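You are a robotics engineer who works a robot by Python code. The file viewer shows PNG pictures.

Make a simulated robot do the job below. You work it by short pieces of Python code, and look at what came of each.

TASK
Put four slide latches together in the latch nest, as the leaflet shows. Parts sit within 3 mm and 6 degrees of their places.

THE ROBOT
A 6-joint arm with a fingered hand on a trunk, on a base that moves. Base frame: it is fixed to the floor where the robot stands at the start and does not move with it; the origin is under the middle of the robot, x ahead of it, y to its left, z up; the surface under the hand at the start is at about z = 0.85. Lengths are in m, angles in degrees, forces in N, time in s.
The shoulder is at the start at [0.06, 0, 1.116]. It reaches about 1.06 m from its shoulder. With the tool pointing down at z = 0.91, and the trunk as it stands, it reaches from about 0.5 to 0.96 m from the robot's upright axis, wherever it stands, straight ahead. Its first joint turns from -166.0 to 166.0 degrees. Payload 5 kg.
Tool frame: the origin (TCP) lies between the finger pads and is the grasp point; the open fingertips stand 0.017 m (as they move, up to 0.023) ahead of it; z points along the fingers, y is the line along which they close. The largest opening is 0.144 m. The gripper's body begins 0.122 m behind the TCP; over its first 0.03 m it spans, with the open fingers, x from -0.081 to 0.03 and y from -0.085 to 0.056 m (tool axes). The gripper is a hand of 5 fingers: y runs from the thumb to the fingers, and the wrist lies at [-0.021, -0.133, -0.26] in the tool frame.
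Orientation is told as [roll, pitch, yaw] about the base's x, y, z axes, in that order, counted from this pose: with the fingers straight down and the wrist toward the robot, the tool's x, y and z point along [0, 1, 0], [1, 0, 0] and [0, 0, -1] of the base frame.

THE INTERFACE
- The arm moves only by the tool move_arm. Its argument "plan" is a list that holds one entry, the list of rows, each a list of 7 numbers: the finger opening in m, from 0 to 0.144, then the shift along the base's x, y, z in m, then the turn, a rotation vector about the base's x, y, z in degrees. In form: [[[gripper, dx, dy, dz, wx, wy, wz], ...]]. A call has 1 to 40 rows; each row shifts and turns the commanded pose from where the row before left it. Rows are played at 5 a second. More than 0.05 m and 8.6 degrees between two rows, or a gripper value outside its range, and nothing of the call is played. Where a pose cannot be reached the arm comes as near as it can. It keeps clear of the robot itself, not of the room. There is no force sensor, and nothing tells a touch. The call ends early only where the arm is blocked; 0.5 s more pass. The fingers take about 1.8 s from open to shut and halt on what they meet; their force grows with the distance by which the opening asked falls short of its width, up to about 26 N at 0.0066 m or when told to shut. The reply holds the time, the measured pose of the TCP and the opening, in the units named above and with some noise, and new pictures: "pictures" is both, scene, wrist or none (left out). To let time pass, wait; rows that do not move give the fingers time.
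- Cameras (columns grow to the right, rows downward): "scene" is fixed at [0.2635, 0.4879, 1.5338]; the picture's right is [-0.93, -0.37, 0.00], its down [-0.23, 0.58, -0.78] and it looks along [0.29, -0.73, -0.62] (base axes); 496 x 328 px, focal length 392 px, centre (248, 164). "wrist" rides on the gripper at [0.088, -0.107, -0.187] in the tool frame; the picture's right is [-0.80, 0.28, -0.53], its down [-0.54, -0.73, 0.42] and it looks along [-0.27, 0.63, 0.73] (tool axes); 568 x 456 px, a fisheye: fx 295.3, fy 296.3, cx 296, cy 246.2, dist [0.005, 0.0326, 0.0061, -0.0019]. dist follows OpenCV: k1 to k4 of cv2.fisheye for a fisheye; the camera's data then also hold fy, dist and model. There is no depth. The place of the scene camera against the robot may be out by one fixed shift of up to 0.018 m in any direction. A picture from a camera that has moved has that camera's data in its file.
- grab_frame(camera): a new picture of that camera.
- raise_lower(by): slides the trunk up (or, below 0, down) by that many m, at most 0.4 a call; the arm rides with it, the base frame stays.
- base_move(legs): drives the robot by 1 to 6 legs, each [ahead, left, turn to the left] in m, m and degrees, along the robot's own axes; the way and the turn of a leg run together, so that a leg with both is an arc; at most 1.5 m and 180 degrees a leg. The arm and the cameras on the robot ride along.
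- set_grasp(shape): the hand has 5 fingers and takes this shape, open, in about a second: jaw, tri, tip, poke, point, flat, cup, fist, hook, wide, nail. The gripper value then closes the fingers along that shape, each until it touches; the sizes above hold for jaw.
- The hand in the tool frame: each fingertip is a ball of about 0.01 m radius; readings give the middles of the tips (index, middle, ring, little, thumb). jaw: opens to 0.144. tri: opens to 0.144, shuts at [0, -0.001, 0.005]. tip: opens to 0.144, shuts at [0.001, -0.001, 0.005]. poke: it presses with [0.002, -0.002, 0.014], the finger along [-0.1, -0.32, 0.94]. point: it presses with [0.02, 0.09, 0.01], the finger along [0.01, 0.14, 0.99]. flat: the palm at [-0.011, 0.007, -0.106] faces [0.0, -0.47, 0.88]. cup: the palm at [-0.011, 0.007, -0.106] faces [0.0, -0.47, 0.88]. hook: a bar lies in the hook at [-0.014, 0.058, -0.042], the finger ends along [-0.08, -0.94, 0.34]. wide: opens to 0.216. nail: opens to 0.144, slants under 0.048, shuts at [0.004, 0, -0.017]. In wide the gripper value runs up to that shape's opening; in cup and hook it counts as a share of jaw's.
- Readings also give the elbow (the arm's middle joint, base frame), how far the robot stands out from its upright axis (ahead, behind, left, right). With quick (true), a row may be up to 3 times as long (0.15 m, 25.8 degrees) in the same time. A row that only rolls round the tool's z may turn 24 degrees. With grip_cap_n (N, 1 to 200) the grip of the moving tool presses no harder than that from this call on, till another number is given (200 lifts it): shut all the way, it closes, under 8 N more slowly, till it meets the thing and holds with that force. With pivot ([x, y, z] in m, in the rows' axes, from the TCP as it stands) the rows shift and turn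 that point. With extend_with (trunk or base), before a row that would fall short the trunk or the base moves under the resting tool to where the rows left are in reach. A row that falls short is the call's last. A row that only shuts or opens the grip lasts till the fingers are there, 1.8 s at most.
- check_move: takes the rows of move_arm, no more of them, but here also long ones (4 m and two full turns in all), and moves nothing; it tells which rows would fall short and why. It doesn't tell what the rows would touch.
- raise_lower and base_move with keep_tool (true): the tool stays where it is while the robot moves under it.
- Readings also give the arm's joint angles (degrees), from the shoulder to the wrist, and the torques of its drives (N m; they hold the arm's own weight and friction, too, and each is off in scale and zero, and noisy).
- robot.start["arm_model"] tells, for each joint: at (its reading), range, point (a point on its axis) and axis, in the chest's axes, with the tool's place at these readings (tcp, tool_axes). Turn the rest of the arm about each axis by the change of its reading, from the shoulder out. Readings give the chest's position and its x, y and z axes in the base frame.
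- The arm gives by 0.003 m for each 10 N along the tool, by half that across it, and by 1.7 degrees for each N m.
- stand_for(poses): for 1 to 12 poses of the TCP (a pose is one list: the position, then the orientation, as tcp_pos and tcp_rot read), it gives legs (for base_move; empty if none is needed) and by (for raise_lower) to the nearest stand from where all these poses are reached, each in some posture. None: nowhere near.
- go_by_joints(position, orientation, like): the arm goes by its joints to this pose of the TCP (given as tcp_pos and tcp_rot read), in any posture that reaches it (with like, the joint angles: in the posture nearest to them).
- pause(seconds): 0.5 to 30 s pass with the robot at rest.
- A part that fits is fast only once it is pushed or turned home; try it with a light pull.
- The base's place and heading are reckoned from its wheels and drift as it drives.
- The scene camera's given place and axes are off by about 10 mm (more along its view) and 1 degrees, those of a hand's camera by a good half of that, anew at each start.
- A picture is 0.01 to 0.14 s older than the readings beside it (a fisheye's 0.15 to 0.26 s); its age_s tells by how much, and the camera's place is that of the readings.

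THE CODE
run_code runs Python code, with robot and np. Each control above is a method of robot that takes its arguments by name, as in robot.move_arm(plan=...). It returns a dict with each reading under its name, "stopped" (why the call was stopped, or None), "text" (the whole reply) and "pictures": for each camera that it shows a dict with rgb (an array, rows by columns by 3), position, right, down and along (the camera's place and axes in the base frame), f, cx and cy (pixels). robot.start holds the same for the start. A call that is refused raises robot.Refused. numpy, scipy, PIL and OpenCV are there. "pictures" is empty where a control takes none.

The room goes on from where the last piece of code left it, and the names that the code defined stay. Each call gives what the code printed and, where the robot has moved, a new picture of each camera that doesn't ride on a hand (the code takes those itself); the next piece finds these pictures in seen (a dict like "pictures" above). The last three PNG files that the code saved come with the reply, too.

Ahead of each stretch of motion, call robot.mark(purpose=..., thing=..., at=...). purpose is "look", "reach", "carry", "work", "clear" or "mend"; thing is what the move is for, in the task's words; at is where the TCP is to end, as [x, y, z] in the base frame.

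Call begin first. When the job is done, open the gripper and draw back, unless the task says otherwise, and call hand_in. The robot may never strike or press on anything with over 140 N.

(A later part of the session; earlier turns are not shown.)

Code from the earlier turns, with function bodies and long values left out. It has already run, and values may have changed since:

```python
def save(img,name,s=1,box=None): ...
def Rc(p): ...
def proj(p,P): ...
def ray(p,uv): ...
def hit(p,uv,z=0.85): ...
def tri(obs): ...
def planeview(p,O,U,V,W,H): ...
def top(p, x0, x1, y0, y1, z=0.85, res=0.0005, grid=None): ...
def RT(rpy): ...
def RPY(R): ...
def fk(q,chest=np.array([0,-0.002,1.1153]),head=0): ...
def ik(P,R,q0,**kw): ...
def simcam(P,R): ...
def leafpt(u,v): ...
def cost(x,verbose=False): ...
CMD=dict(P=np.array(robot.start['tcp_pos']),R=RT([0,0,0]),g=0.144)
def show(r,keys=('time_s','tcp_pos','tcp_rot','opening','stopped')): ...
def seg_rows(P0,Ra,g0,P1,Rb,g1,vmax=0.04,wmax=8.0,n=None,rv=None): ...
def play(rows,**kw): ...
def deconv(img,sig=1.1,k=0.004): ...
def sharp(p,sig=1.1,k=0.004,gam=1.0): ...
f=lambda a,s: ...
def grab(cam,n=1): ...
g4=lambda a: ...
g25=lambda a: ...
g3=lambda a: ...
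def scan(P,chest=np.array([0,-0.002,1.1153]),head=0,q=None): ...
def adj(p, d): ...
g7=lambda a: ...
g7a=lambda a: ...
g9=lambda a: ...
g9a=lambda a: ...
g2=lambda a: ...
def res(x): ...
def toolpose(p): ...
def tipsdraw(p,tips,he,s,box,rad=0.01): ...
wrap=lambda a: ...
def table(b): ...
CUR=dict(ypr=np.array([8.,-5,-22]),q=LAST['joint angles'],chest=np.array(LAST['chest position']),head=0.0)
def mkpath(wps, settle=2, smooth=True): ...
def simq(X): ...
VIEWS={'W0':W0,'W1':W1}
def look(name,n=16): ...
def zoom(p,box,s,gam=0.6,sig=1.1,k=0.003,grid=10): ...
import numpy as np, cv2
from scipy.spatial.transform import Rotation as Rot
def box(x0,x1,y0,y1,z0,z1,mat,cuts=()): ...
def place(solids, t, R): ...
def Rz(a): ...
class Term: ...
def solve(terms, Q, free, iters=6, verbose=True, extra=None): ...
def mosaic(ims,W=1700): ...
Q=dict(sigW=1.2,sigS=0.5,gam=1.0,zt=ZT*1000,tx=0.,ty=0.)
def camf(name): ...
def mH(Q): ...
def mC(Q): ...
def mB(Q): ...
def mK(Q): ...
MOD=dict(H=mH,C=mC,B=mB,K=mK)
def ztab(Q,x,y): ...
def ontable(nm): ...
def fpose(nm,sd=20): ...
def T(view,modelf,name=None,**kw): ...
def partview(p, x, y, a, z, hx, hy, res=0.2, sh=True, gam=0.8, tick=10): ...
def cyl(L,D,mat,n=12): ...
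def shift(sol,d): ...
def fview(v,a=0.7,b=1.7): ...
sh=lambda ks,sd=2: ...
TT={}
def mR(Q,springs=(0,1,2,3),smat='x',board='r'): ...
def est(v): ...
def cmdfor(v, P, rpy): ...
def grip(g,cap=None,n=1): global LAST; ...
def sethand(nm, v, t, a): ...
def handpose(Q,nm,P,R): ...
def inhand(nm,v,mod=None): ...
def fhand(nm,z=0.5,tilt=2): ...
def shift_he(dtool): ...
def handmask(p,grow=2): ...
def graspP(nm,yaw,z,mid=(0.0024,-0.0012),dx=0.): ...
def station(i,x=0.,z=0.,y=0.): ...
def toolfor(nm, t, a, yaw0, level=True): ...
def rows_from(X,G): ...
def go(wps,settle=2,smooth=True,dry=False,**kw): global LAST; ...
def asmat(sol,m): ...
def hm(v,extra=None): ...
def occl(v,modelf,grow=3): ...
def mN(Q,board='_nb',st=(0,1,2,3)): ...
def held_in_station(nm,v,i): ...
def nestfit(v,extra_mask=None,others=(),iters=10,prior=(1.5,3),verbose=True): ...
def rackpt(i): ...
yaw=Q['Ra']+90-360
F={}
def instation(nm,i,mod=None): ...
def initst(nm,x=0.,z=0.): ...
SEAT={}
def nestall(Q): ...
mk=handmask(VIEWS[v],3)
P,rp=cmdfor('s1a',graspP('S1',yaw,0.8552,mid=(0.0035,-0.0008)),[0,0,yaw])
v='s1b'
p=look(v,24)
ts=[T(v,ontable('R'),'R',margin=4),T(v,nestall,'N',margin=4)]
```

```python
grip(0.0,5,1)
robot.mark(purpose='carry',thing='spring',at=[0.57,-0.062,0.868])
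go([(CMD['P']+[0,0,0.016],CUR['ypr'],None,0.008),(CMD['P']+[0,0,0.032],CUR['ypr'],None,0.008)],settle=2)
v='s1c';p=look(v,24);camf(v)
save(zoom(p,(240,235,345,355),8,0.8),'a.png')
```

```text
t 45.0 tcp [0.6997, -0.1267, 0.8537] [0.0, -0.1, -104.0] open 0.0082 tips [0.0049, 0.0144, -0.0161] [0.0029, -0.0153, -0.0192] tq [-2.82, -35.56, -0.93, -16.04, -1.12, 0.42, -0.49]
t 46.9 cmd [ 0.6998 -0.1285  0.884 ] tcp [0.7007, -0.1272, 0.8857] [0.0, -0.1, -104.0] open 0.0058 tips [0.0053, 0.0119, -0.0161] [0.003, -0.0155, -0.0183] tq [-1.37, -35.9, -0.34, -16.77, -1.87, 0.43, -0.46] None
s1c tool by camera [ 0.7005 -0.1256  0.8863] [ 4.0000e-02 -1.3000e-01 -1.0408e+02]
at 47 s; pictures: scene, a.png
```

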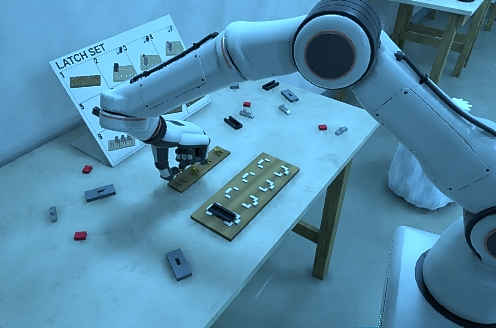

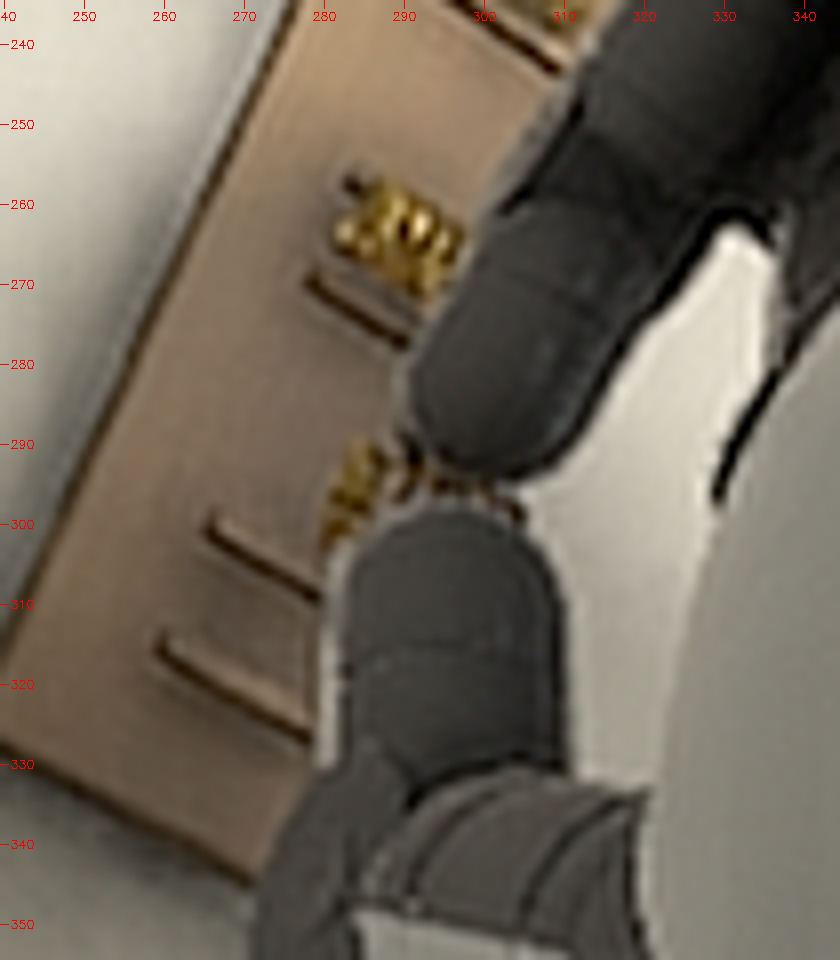

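```python
p=look('s1c',60)
def wire(im,cam,sol,box,s,col=(0,255,0)):
    im=im.copy()
    for a in sol:
        V=a['V']
        for i in range(8):
            for j in(1,2,4):
                if not i&j:
                    uv=(proj(cam,V[[i,i|j]])-box[:2]+.5)*s-.5;cv2.line(im,tuple(np.round(uv[0]).astype(int).tolist()),tuple(np.round(uv[1]).astype(int).tolist()),col,1)
    return im
def springwire(im,cam,t,R,box,s,col=(0,255,0)):
    im=im.copy();an=np.linspace(0,2*np.pi,30)
    for x in(-10,0,10):
        C=t+(np.c_[np.full(30,x),5*np.cos(an),5+5*np.sin(an)]*1e-3)@R.T;uv=(proj(cam,C)-box[:2]+.5)*s-.5;cv2.polylines(im,[np.round(uv).astype(np.int32)],False,col,1)
    return im
sethand('S1','s1b',[Q['S1x'],Q['S1y'],Q['zt']+Q['rT']],Q['S1a']);print({k:round(Q['S1h'+k],2) for k in 'xyzrpa'})
bx=(270,278,320,318);ims=[]
for v in('s1b','s1c'):
    im=zoom(VIEWS[v],bx,15,0.6,1.0,0.001);ims+=[im,springwire(im,camf(v)(Q),*handpose(Q,'S1',*est(v)),bx,15)]
save(mosaic(ims,1500),'a.png')
```

```text
s1c tool by camera [ 0.7005 -0.1256  0.8863] [ 4.0000e-02 -1.3000e-01 -1.0408e+02]
{'x': -1.37, 'y': 3.9, 'z': 0.42, 'r': -0.49, 'p': -0.04, 'a': -90.35}
at 47 s; pictures: a.png
```

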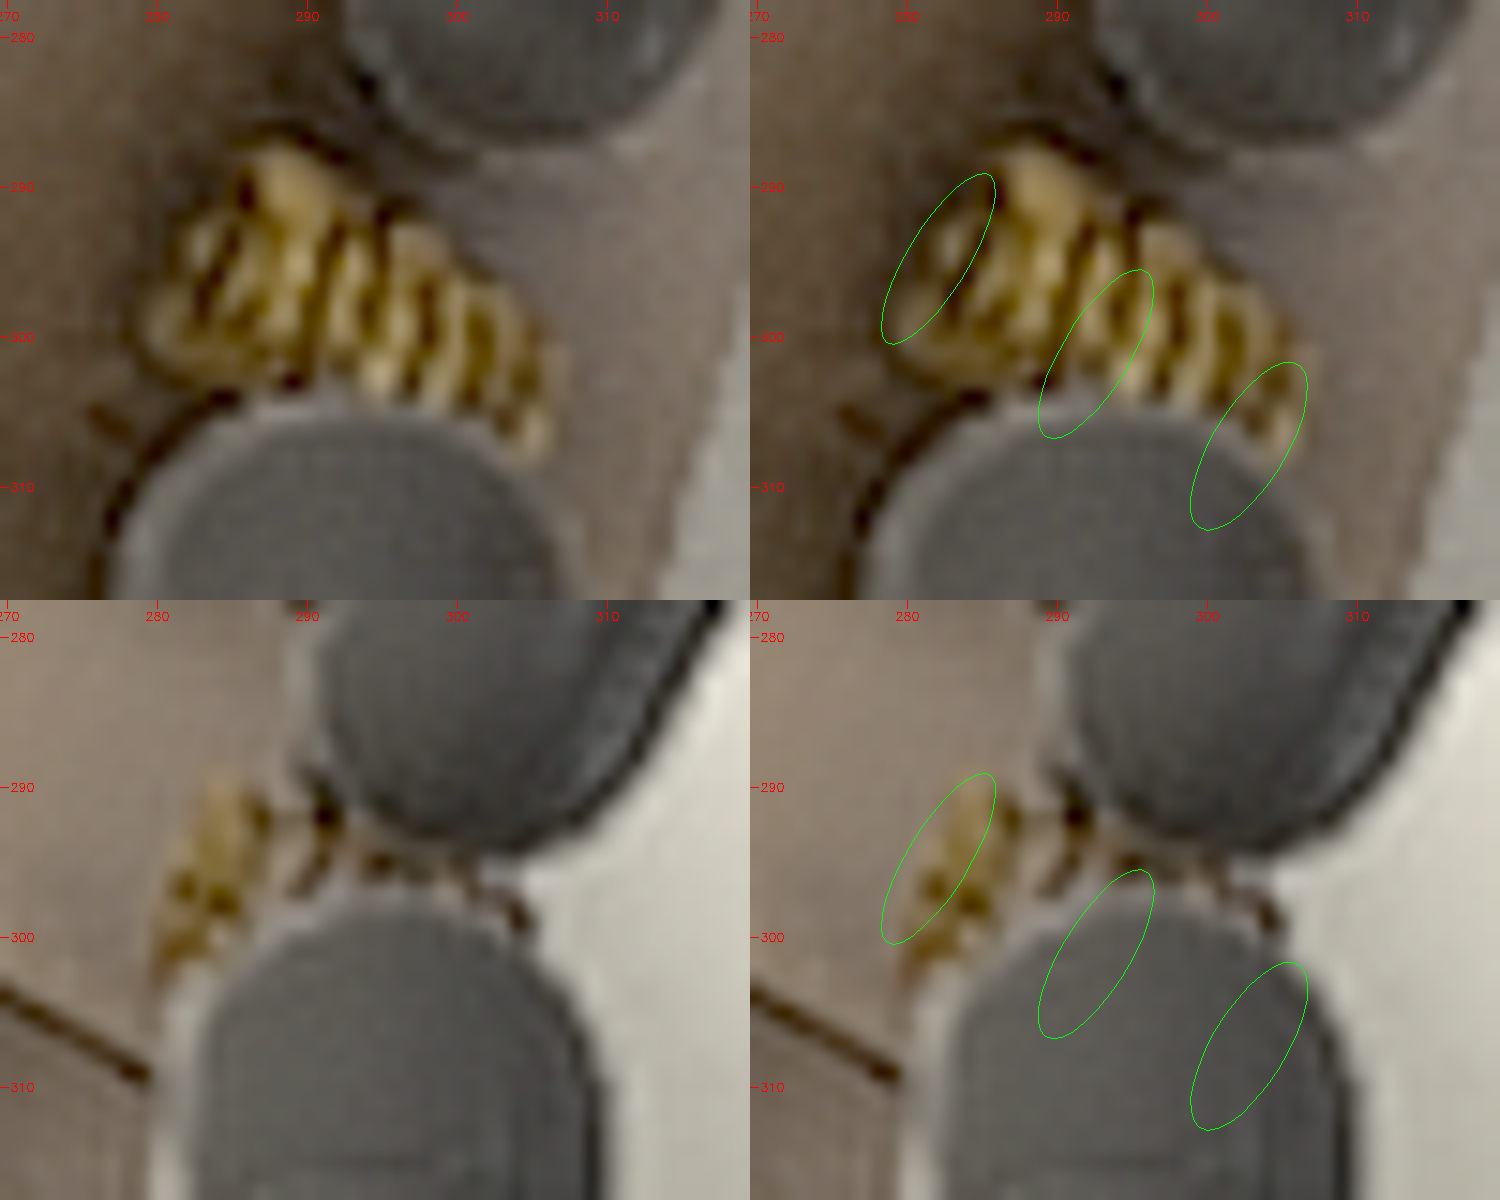

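```python
Q.update(S1hx=-1.6,S1hy=3.3,S1hz=0.8,S1ha=-81.5,S1hr=0.,S1hp=0.)
im=zoom(VIEWS['s1c'],bx,15,0.6,1.0,0.001);a=springwire(im,camf('s1c')(Q),*handpose(Q,'S1',*est('s1c')),bx,15)
P,rp=toolfor('S1',station(0,x=-17.2,z=12+5),Q['Na'],-104,False);print(P,rp)
P+=np.array([0,-0.0022,-0.002])
go([(P+[0.02,-0.008,0.012],rp,None,0.03),(P,rp,None,0.01)],settle=3)
def stfit(v,iters=10,extra=None,prior=(1.5,3),rack=True,free={}):
    camf(v);mk=handmask(VIEWS[v],3);mk[235:300,318:345]=True
    if extra is not None:mk=mk|extra
    ts=[T(v,nestall,'N',mask=mk,margin=4)]+([T(v,ontable('R'),'R',mask=mk,margin=4)] if rack else [])
    solve(ts,Q,{**fview(v,*prior),**free},iters=iters);print('est',np.round(est(v)[0],4),np.round(RPY(est(v)[1]),2));return ts
SPR=[1,2,3];MOD['R']=lambda Q:mR(Q,tuple(SPR),'s')
v='s1d';p=look(v,40);camf(v)
ts=stfit(v,extra=occl(v,inhand('S1',v)));held_in_station('S1',v,0)
im=zoom(p,bx,15,0.6,1.0,0.001);b=springwire(im,camf(v)(Q),*handpose(Q,'S1',*est(v)),bx,15)
save(mosaic([a,b,zoom(p,(235,250,345,360),7,0.6)],1500),'a.png')
```

```text
[ 0.56892255 -0.06123966  0.87721815] [   0.            0.         -112.88191929]
t 49.6 cmd [ 0.5689 -0.0634  0.8752] tcp [0.5687, -0.062, 0.8756] [0.0, 0.0, -112.9] open 0.0058 tips [0.0053, 0.0119, -0.0161] [0.003, -0.0155, -0.0183] tq [-1.36, -29.32, -0.75, -14.18, -1.41, 1.28, -0.49] None
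s1d tool by camera [ 0.5699 -0.0613  0.8769] [   0.18    0.12 -112.91]
s1d.0=0.25(0.08) s1d.1=0.78(0.08) s1d.2=-0.05(0.06) s1d.3=-2.14(0.26) s1d.4=-5.09(0.27) s1d.5=1.35(0.20)
it 7 rms [('s1d:N', 5.3), ('s1d:R', 6.2)]
est [ 0.5685 -0.061   0.8775] [-5.0000e-02 -1.1000e-01 -1.1292e+02]
part in station 1 xyz [-16.78  -0.1   17.29] rpy [ 0.1  -0.06 -0.03]
at 50 s; pictures: scene, a.png
```

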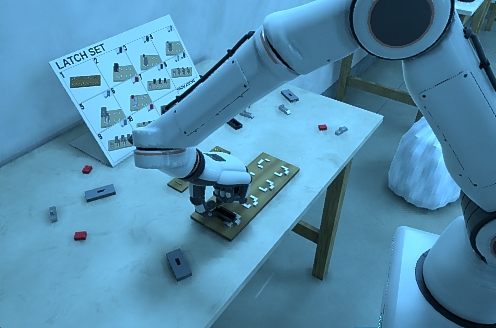

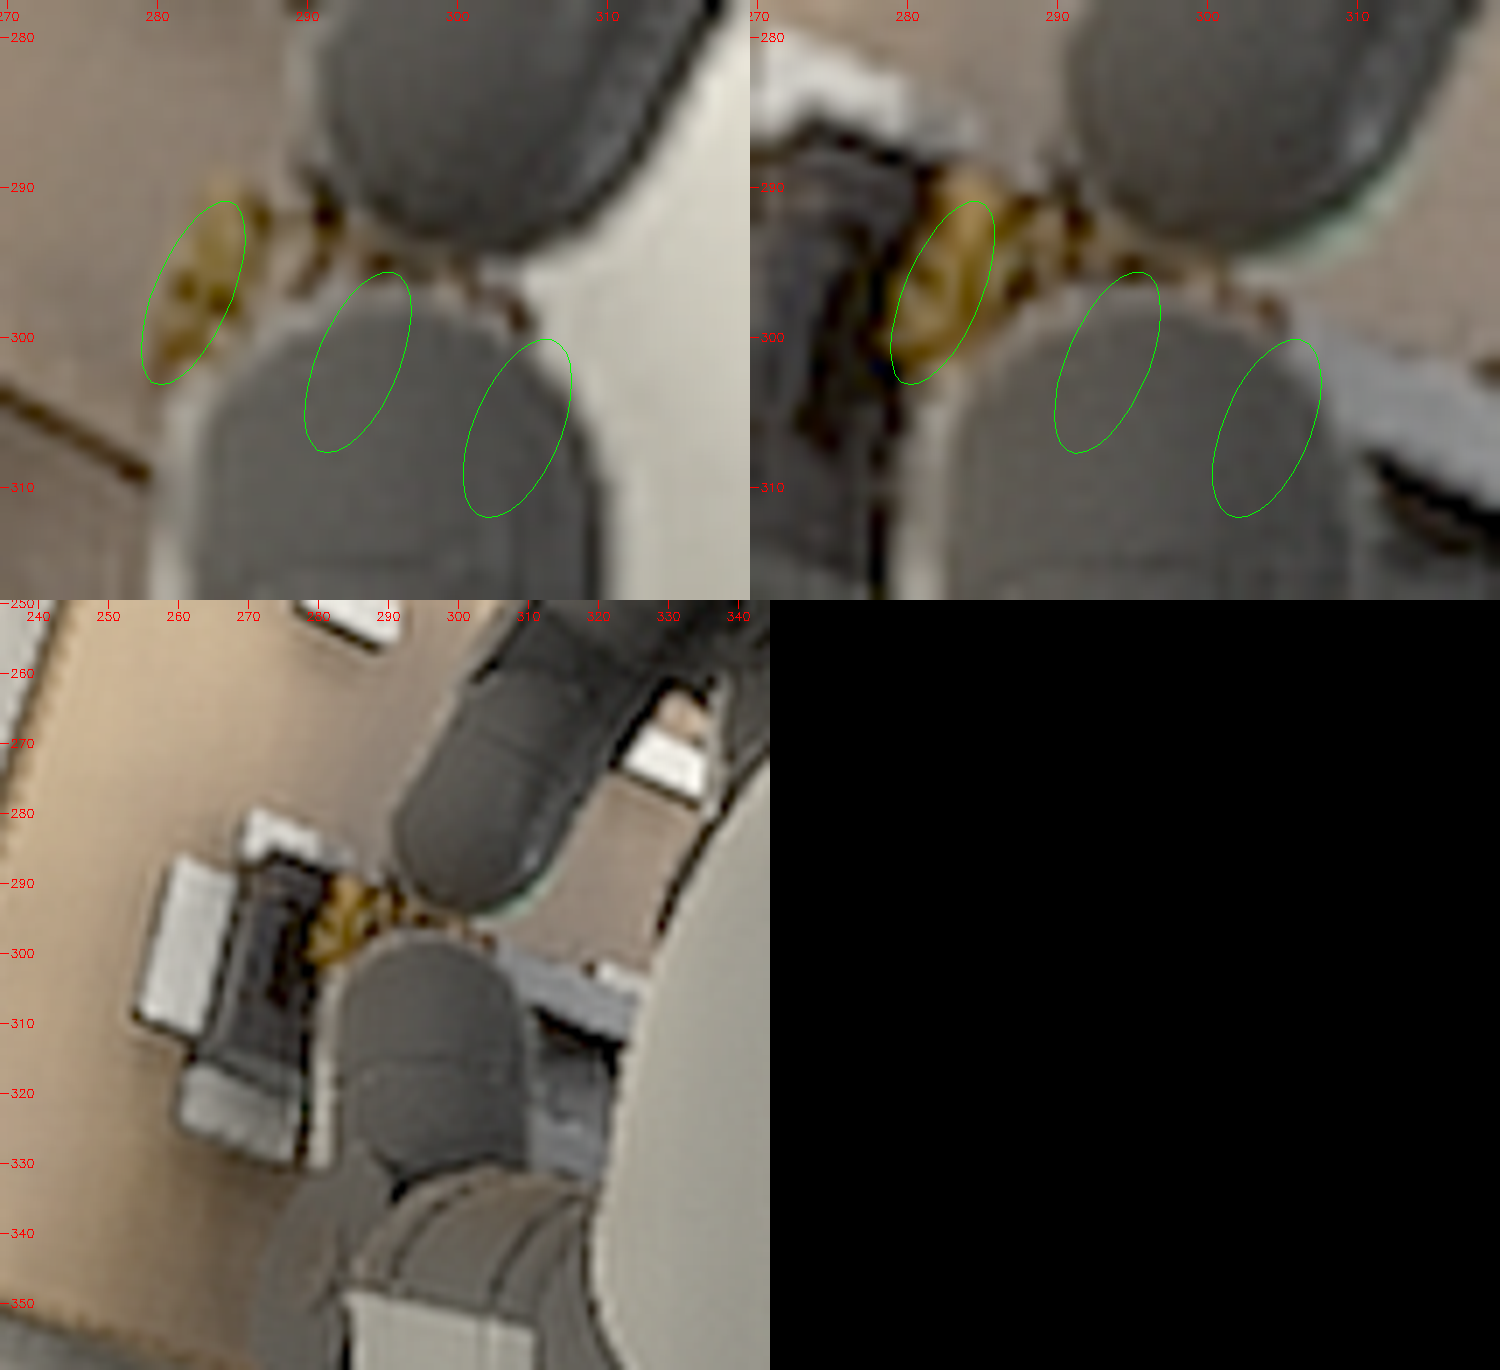

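```python
Q['S1hx']=-1.2
P,rp=toolfor('S1',station(0,x=-17.4,z=8.3),Q['Na'],-104,False);P,rp=cmdfor('s1d',P,rp);print(P,rp)
go([(P,rp,None,0.003)],settle=2)
v='s1e';p=look(v,24);camf(v)
ts=stfit(v,extra=occl(v,inhand('S1',v)));held_in_station('S1',v,0)
im=zoom(p,bx,15,0.6,1.0,0.001);b=springwire(im,camf(v)(Q),*handpose(Q,'S1',*est(v)),bx,15)
save(mosaic([b,zoom(p,(240,250,345,360),7,0.6)],1500),'a.png')
```

```text
[ 0.56965723 -0.06331984  0.86621762] [ 4.85857492e-02  1.11310492e-01 -1.12848248e+02]
t 51.3 cmd [ 0.5697 -0.0633  0.8662] tcp [0.5699, -0.0623, 0.8693] [0.0, 0.0, -112.9] open 0.0057 tips [0.0053, 0.0119, -0.0161] [0.0022, -0.0139, -0.0189] tq [-1.72, -28.27, -0.02, -13.81, -1.28, 0.96, -0.48] None
s1e tool by camera [ 0.5697 -0.0605  0.8679] [ 2.500e-01  1.100e-01 -1.129e+02]
s1e.0=0.29(0.07) s1e.1=-0.35(0.07) s1e.2=-0.93(0.06) s1e.3=-2.94(0.24) s1e.4=-4.93(0.25) s1e.5=0.28(0.18)
it 10 rms [('s1e:N', 5.1), ('s1e:R', 6.2)]
est [ 0.5691 -0.061   0.8697] [ 9.0000e-02 -1.7000e-01 -1.1292e+02]
part in station 1 xyz [-17.25   0.08   9.45] rpy [ 0.18  0.06 -0.03]
at 51 s; pictures: scene, a.png
```

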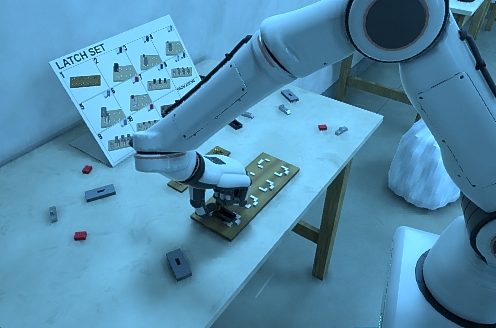

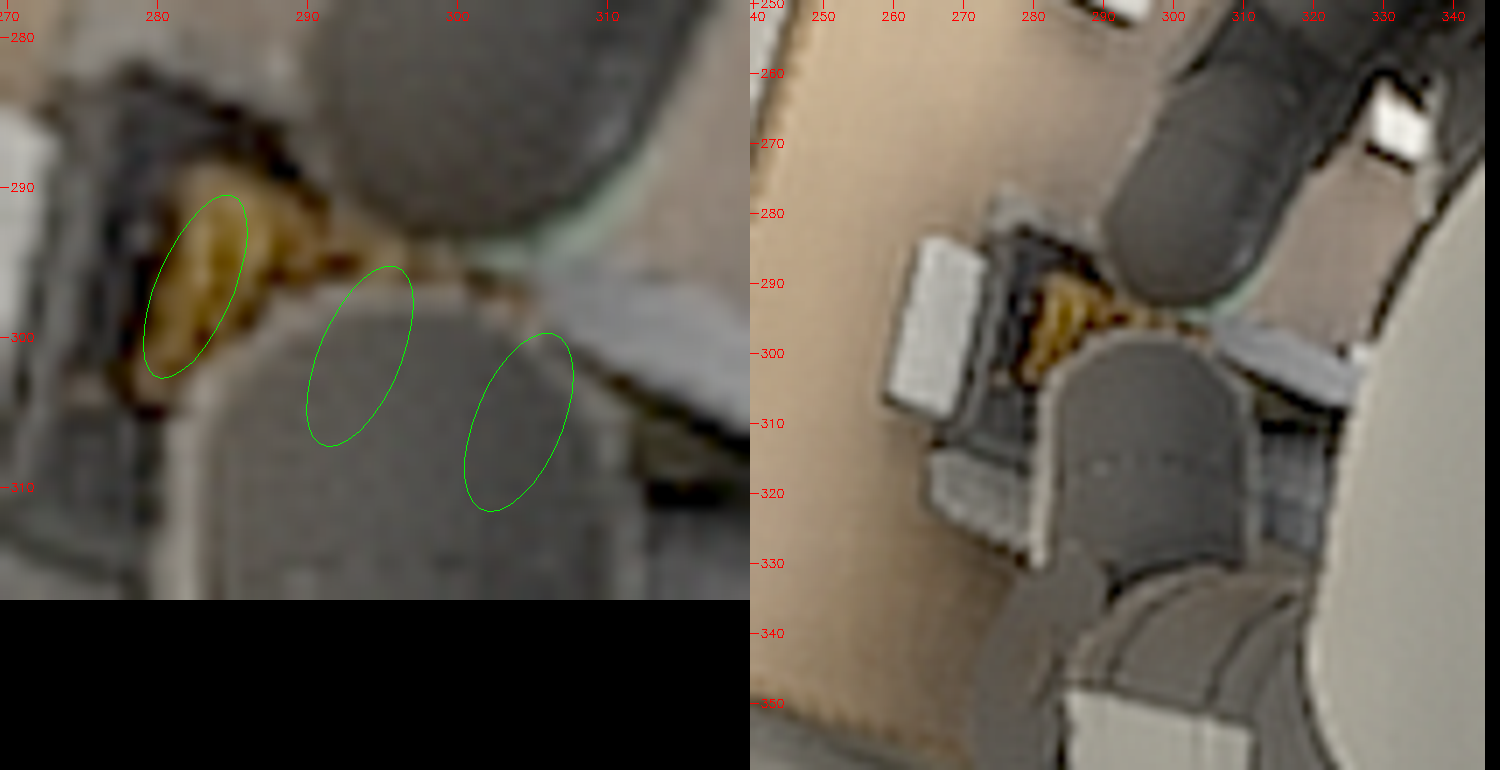

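```python
robot.mark(purpose='clear',thing='spring',at=[float(v) for v in CMD['P']+[0,0,0.035]])
grip(0.018,None,1)
go([(CMD['P']+[0,0,0.01],CUR['ypr'],None,0.006),(CMD['P']+[-0.012,-0.012,0.04],CUR['ypr']+[0,0,8],None,0.018)],settle=3)
v='s1f';p=look(v,40);camf(v)
initst('Ss1',-18.,2.3)
ts=stfit(v,extra=occl(v,instation('Ss1',0)))
def stpose(nm,i): return station(i,Q[nm+'x'],Q[nm+'z'],Q[nm+'y']),Rz(Q['Na']+Q[nm+'a'])
c=np.round(proj(camf(v)(Q),station(0,-10,8))).astype(int);bx=(c[0]-35,c[1]-30,c[0]+35,c[1]+30)
im=zoom(p,bx,10,0.6,1.0,0.001);b=wire(springwire(im,camf(v)(Q),*stpose('Ss1',0),bx,10),camf(v)(Q),instation('Hs1',0)(Q),bx,10,(255,0,0))
save(mosaic([im,b],1400),'a.png')
```

```text
t 52.8 tcp [0.57, -0.0612, 0.867] [0.0, 0.0, -112.9] open 0.0186 tips [0.0037, 0.0198, -0.0154] [0.0033, -0.0196, -0.0177] tq [-1.51, -29.17, 0.0, -14.14, -1.46, 1.32, -0.5]
t 54.8 cmd [ 0.5577 -0.0753  0.9062] tcp [0.5567, -0.0726, 0.9069] [0.0, 0.1, -104.7] open 0.0181 tips [0.0037, 0.0198, -0.0154] [0.0029, -0.0202, -0.0163] tq [-1.01, -26.33, -0.37, -16.05, -1.61, 1.1, -0.5] None
s1f tool by camera [ 0.5579 -0.073   0.9065] [-2.0000e-02  2.9000e-01 -1.0468e+02]
s1f.0=0.66(0.10) s1f.1=-0.11(0.09) s1f.2=-1.13(0.06) s1f.3=-2.23(0.29) s1f.4=-4.06(0.31) s1f.5=1.40(0.21)
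it 10 rms [('s1f:N', 5.1), ('s1f:R', 5.8)]
est [ 0.5572 -0.0731  0.9084] [-2.0000e-01  8.0000e-02 -1.0465e+02]
at 55 s; pictures: scene, a.png
```

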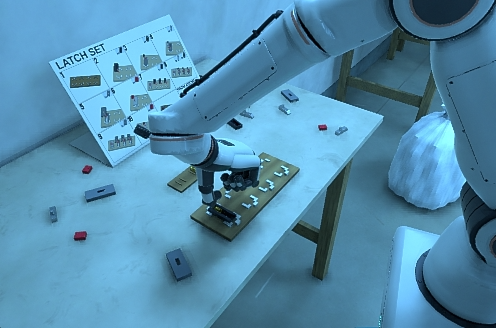

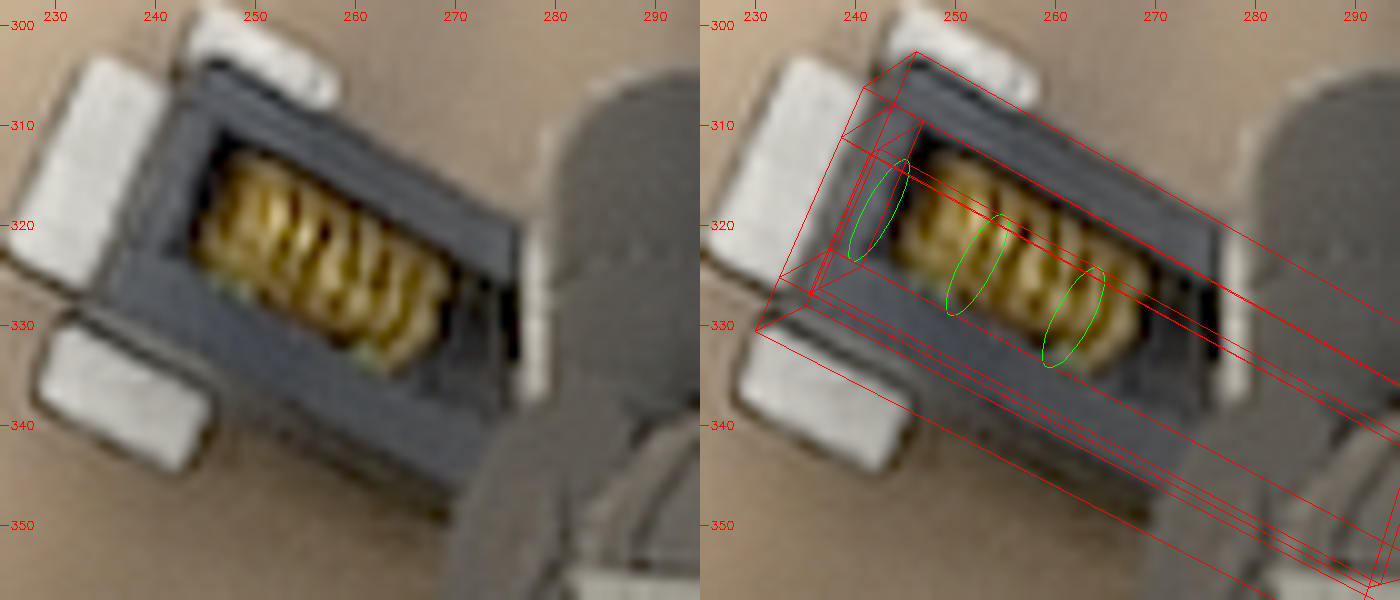

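```python
def Tst(v,nms,i,**kw):
    def f(Q):
        o=[s for s in place(mN(Q,'_nb',(i,)),np.array([Q['Nx'],Q['Ny'],ztab(Q,Q['Nx'],Q['Ny'])])*1e-3,Rz(Q['Na']))]
        for nm in nms:o+=instation(nm,i)(Q)
        return o
    if VIEWS[v].get('model'):
        mk=handmask(VIEWS[v],2);mk[235:300,318:345]=True
        if 'extra' in kw: mk=mk|kw.pop('extra')
        kw['mask']=mk
    kw.setdefault('margin',3)
    return T(v,f,'st',**kw)
Q['Ss1x']=-15.5;Q['Ss1z']=3.5
ts=[Tst('s1f',['Hs1','Ss1'],0),Tst('n1d',['Hs1'],0),TT['W1','H1'],TT['h2a','H5'],TT['n1a','H1'],TT['W1','R'],TT['n1a','R']]
TT['W1','H1'].mask=handmask(VIEWS['W1'])
solve(ts,Q,{'Ss1x':(.3,None,3),'Ss1y':(.3,0,.5),'Ss1z':(.3,3,2),**sh('hC hB hF hH sD sL',1),**fpose('Hs1',1)},iters=10)
save(mosaic([ts[0].pic(5),ts[2].pic(5)],1500),'a.png')
```

```text
Ss1x=-15.47(0.41) Ss1y=0.24(0.41) Ss1z=5.40(0.97) hC=13.99(0.16) hB=2.94(0.18) hF=2.14(0.31) hH=11.63(0.09) sD=10.09(0.10) sL=20.22(0.16) Hs1x=-0.08(0.10) Hs1y=0.43(0.08) Hs1a=-0.47(0.15)
it 5 rms [('s1f:st', 4.3), ('n1d:st', 6.2), ('W1:H1', 2.9), ('h2a:H5', 2.0), ('n1a:H1', 4.2), ('W1:R', 5.7), ('n1a:R', 7.0)]
at 55 s; pictures: a.png
```

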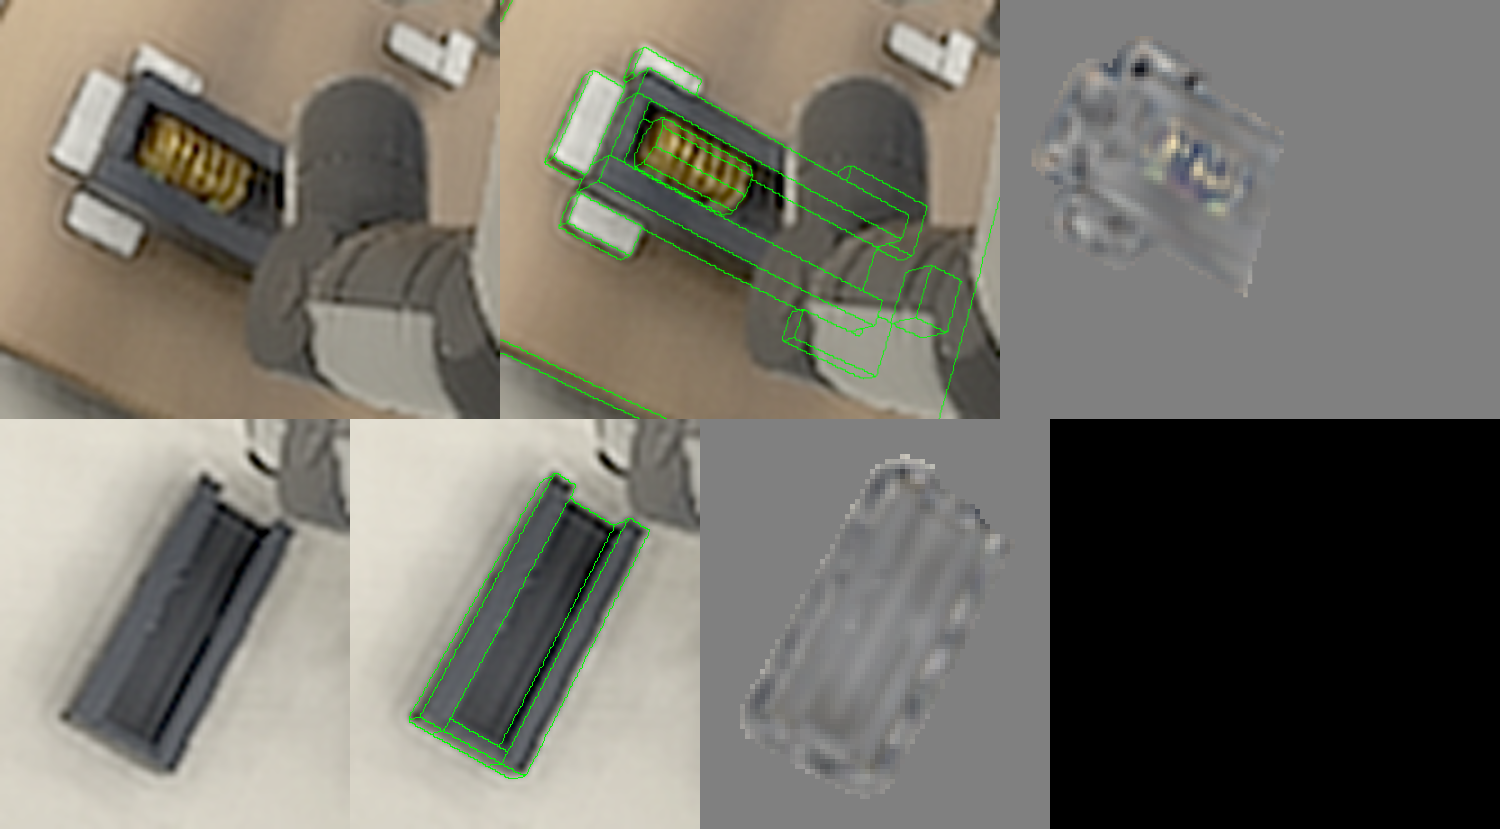

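```python
def pinP(nm,yaw,z,mid=(0.0038,-0.0008)): return graspP(nm,yaw,z,mid,dx=Q['bP'])
yaw=Q['B3a']+90;P=pinP('B3',yaw,0.888);print(P,yaw)
robot.mark(purpose='reach',thing='bolt',at=[float(P[0]),float(P[1]),0.857])
go([((0.52,-0.2,0.96),(0,0,-84),None,0.04),(P+[0,0,0.1],(0,0,yaw),None,0.04)],settle=0)
r=robot.raise_lower(by=-0.1);LAST=r;print(r['text'])
CMD['P']=CMD['P']+[0,0,-0.1];CUR['q']=r['joint angles'];CUR['chest']=np.array(r['chest position'])
LAST=robot.pause(seconds=0.5);print(LAST['tcp_pos'],LAST['tcp_rot'])
v='b3a';p=look(v,40);camf(v)
save(sharp(p,1.0,0.003,0.8)['rgb'],'a.png',2);save(zoom(p,(235,270,325,350),12,0.9,1.0,0.001),'b.png')
```

```text
[ 0.36925837 -0.50945467  0.888     ] -27.6188579028897
t 60.4 cmd [ 0.3693 -0.5095  0.988 ] tcp [0.3682, -0.508, 0.9888] [0.0, 0.0, -27.5] open 0.0181 tips [0.0037, 0.0198, -0.0154] [0.0023, -0.0192, -0.0176] tq [-1.4, -27.85, -0.37, -18.63, 1.5, 0.18, -0.46] None
time_s: 62.2
tcp_pos: [0.3701, -0.5089, 0.888]
tcp_rot: [0.0, 0.0, -27.5]
opening: 0.0181
shape: nail
fingertips: [[0.0037, 0.0198, -0.0154], [-0.0114, -0.005, -0.0673], [-0.0353, -0.0105, -0.0773], [-0.0515, -0.0122, -0.0862], [0.0023, -0.0192, -0.0176]]
joint angles: [68.7, 16.3, 0.0, 107.7, 33.6, 40.3, -83.8]
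joint torques: [-1.03, -27.23, -0.41, -18.3, 1.69, 0.12, -0.52]
elbow: [0.1075, -0.1266, 1.3495]
trunk travel left (down, up): [-0.425, 0.165]
robot x, y, heading: [-0.0004, -0.0004, 0.0]
stands out: [0.446, 0.319, 0.319, 0.602]
chest position: [-0.0003, -0.0001, 1.018]
chest axes: [[1.0, 0.0, -0.0002], [0.0, 1.0, 0.001], [0.0002, -0.001, 1.0]]
[0.3701, -0.5089, 0.8877] [0.0, 0.0, -27.5]
b3a tool by camera [ 0.3687 -0.5083  0.8905] [  0.09   0.16 -27.57]
at 63 s; pictures: scene, a.png, b.png
```

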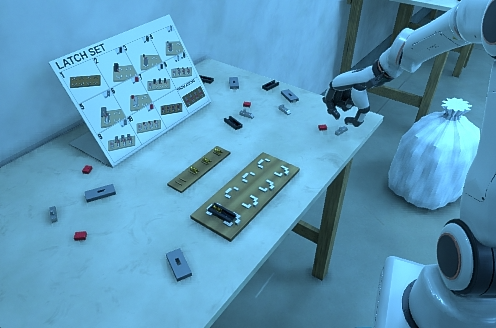

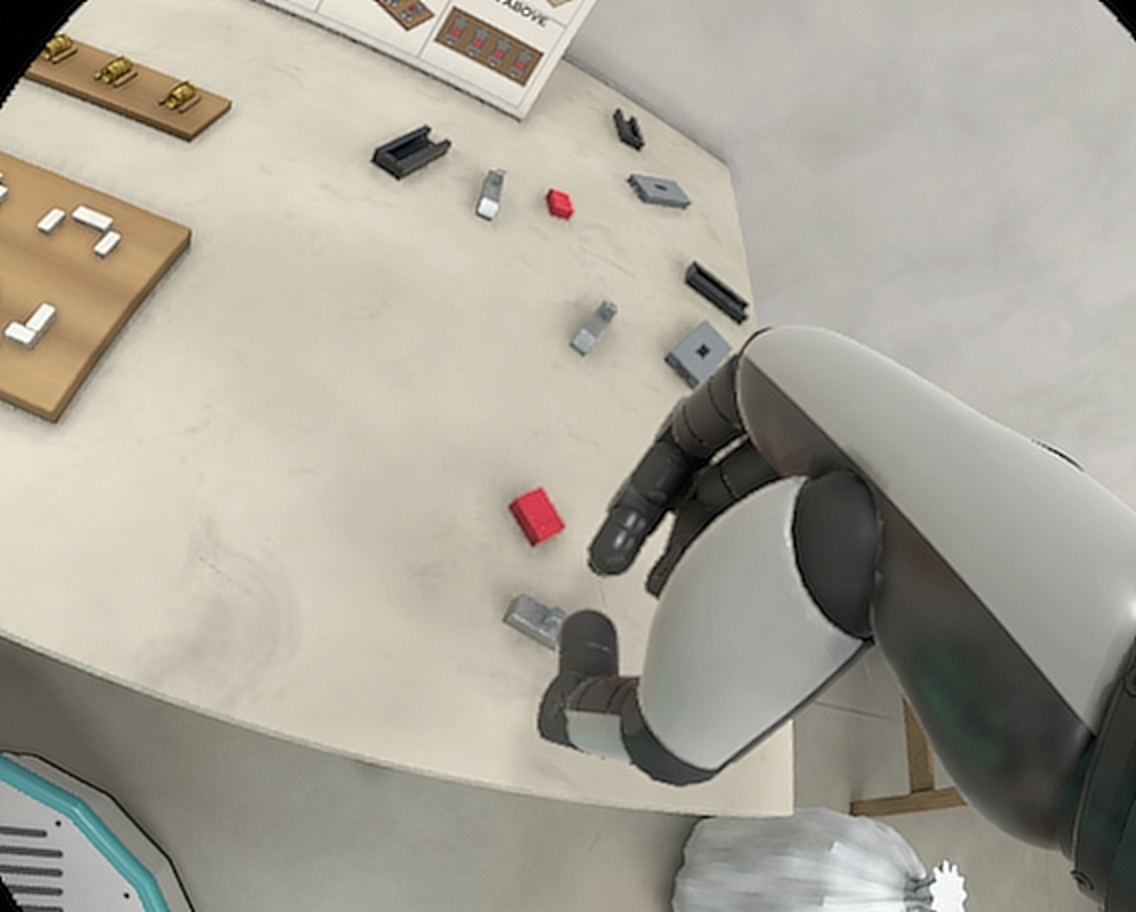

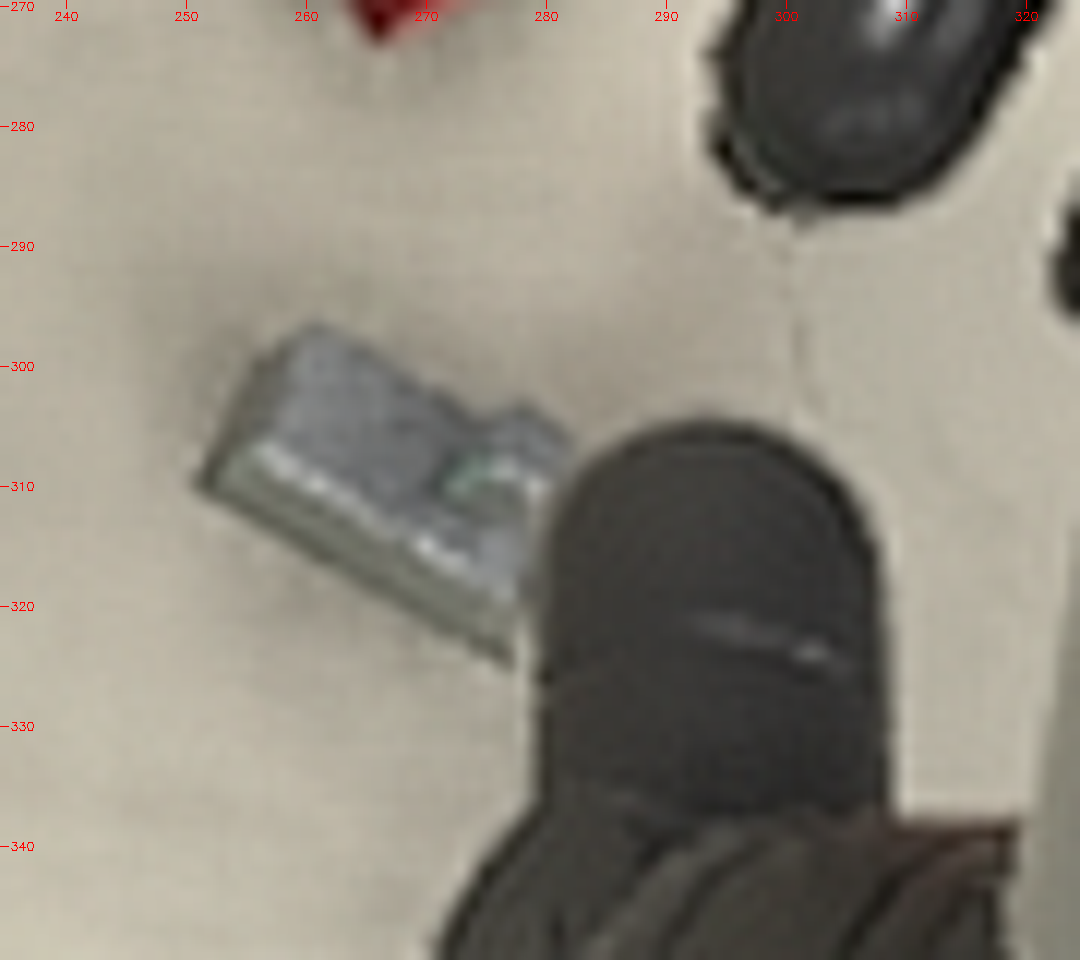

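```python
v='b3a'
for nm in('N','R','H1','H3','K2'):TT[v,nm]=T(v,ontable(nm),nm,margin=4)
solve([TT[v,k] for k in('N','R','H1','H3','K2')],Q,fview(v,1.5,3),iters=10);print(est(v)[0],RPY(est(v)[1]))
for nm in('B1','B2','B3'):TT[v,nm]=T(v,ontable(nm),nm,margin=3)
TT['W1','B1']=T('W1',ontable('B1'),'B1',margin=3)
Q.update(bPW=5.5,bH=10.)
F={}
for nm in('B1','B2','B3','B4'):F.update(fpose(nm))
F.update(sh('bL bW bH bP bPW bPH bC',2))
bt=[t for k,t in TT.items() if k[1][0]=='B' and k[0]!='n1a'];solve(bt,Q,F,iters=15)
for nm,vs in dict(H4=['b3a','S0'],C4=['b3a','S0'],C3=['b3a','S0','W0'],K1=['b3a','S0','W0','n1a'],K4=['W0','S0']).items():
    for v in vs:TT[v,nm]=T(v,ontable(nm),nm,margin=3,w=0.6 if v=='S0' else 1)
    solve([TT[v,nm] for v in vs],Q,fpose(nm),iters=20)
save(mosaic([TT['b3a','B3'].pic(8),TT['W1','B1'].pic(6),TT['b3a','B1'].pic(6),TT['b3a','B2'].pic(6)],1500),'a.png')
save(mosaic([TT[k].pic(5) for k in[('b3a','H4'),('S0','H4'),('b3a','C4'),('b3a','C3'),('b3a','K1'),('W0','K4'),('S0','K4'),('b3a','K2')]],1500),'b.png')
```

```text
b3a.0=-1.34(0.10) b3a.1=0.06(0.08) b3a.2=-1.12(0.07) b3a.3=-1.44(0.23) b3a.4=-1.40(0.24) b3a.5=0.00(0.20)
it 7 rms [('b3a:N', 7.1), ('b3a:R', 7.4), ('b3a:H1', 4.5), ('b3a:H3', 3.5), ('b3a:K2', 4.1)]
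[ 0.36859171 -0.50688667  0.89080023] [  0.05114134   0.05344264 -27.55765548]
B1x=666.91(0.17) B1y=-488.92(0.10) B1a=172.35(0.26) B2x=563.29(0.21) B2y=-560.83(0.18) B2a=147.65(0.41) B3x=366.79(0.13) B3y=-512.11(0.15) B3a=-118.05(0.40) B4x=925.90(0.24) B4y=78.85(0.18) B4a=-43.41(0.56) bL=48.37(0.19) bW=11.89(0.13) bH=11.26(0.15) bP=-8.00(0.19) bPW=7.73(0.19) bPH=10.08(0.31) bC=7.19(0.13)
it 15 rms [('W0:B1', 5.6), ('W1:B1', 8.3), ('S0:B1', 10.9), ('W0:B2', 7.6), ('S0:B2', 6.2), ('W0:B3', 5.8), ('S0:B3', 5.0), ('W0:B4', 5.0), ('h2a:B4', 4.0), ('S0:B4', 4.8), ('b3a:B1', 5.0), ('b3a:B2', 4.2), ('b3a:B3', 6.2)]
H4x=897.09(0.33) H4y=-653.19(0.17) H4a=-1.86(0.29)
it 14 rms [('b3a:H4', 3.0), ('S0:H4', 37.0)]
C4x=786.55(0.12) C4y=-669.17(0.12) C4a=116.24(0.31)
it 20 rms [('b3a:C4', 5.4), ('S0:C4', 9.9)]
C3x=573.83(0.15) C3y=-655.87(0.15) C3a=136.85(0.33)
it 10 rms [('b3a:C3', 8.0), ('S0:C3', 9.1), ('W0:C3', 6.4)]
K1x=688.83(0.16) K1y=-547.64(0.11) K1a=6.56(0.76)
it 7 rms [('b3a:K1', 4.7), ('S0:K1', 7.2), ('W0:K1', 3.1), ('n1a:K1', 11.0)]
K4x=959.22(0.28) K4y=-79.58(0.31) K4a=-76.77(1.67)
it 20 rms [('W0:K4', 8.0), ('S0:K4', 3.5)]
at 63 s; pictures: a.png, b.png
```

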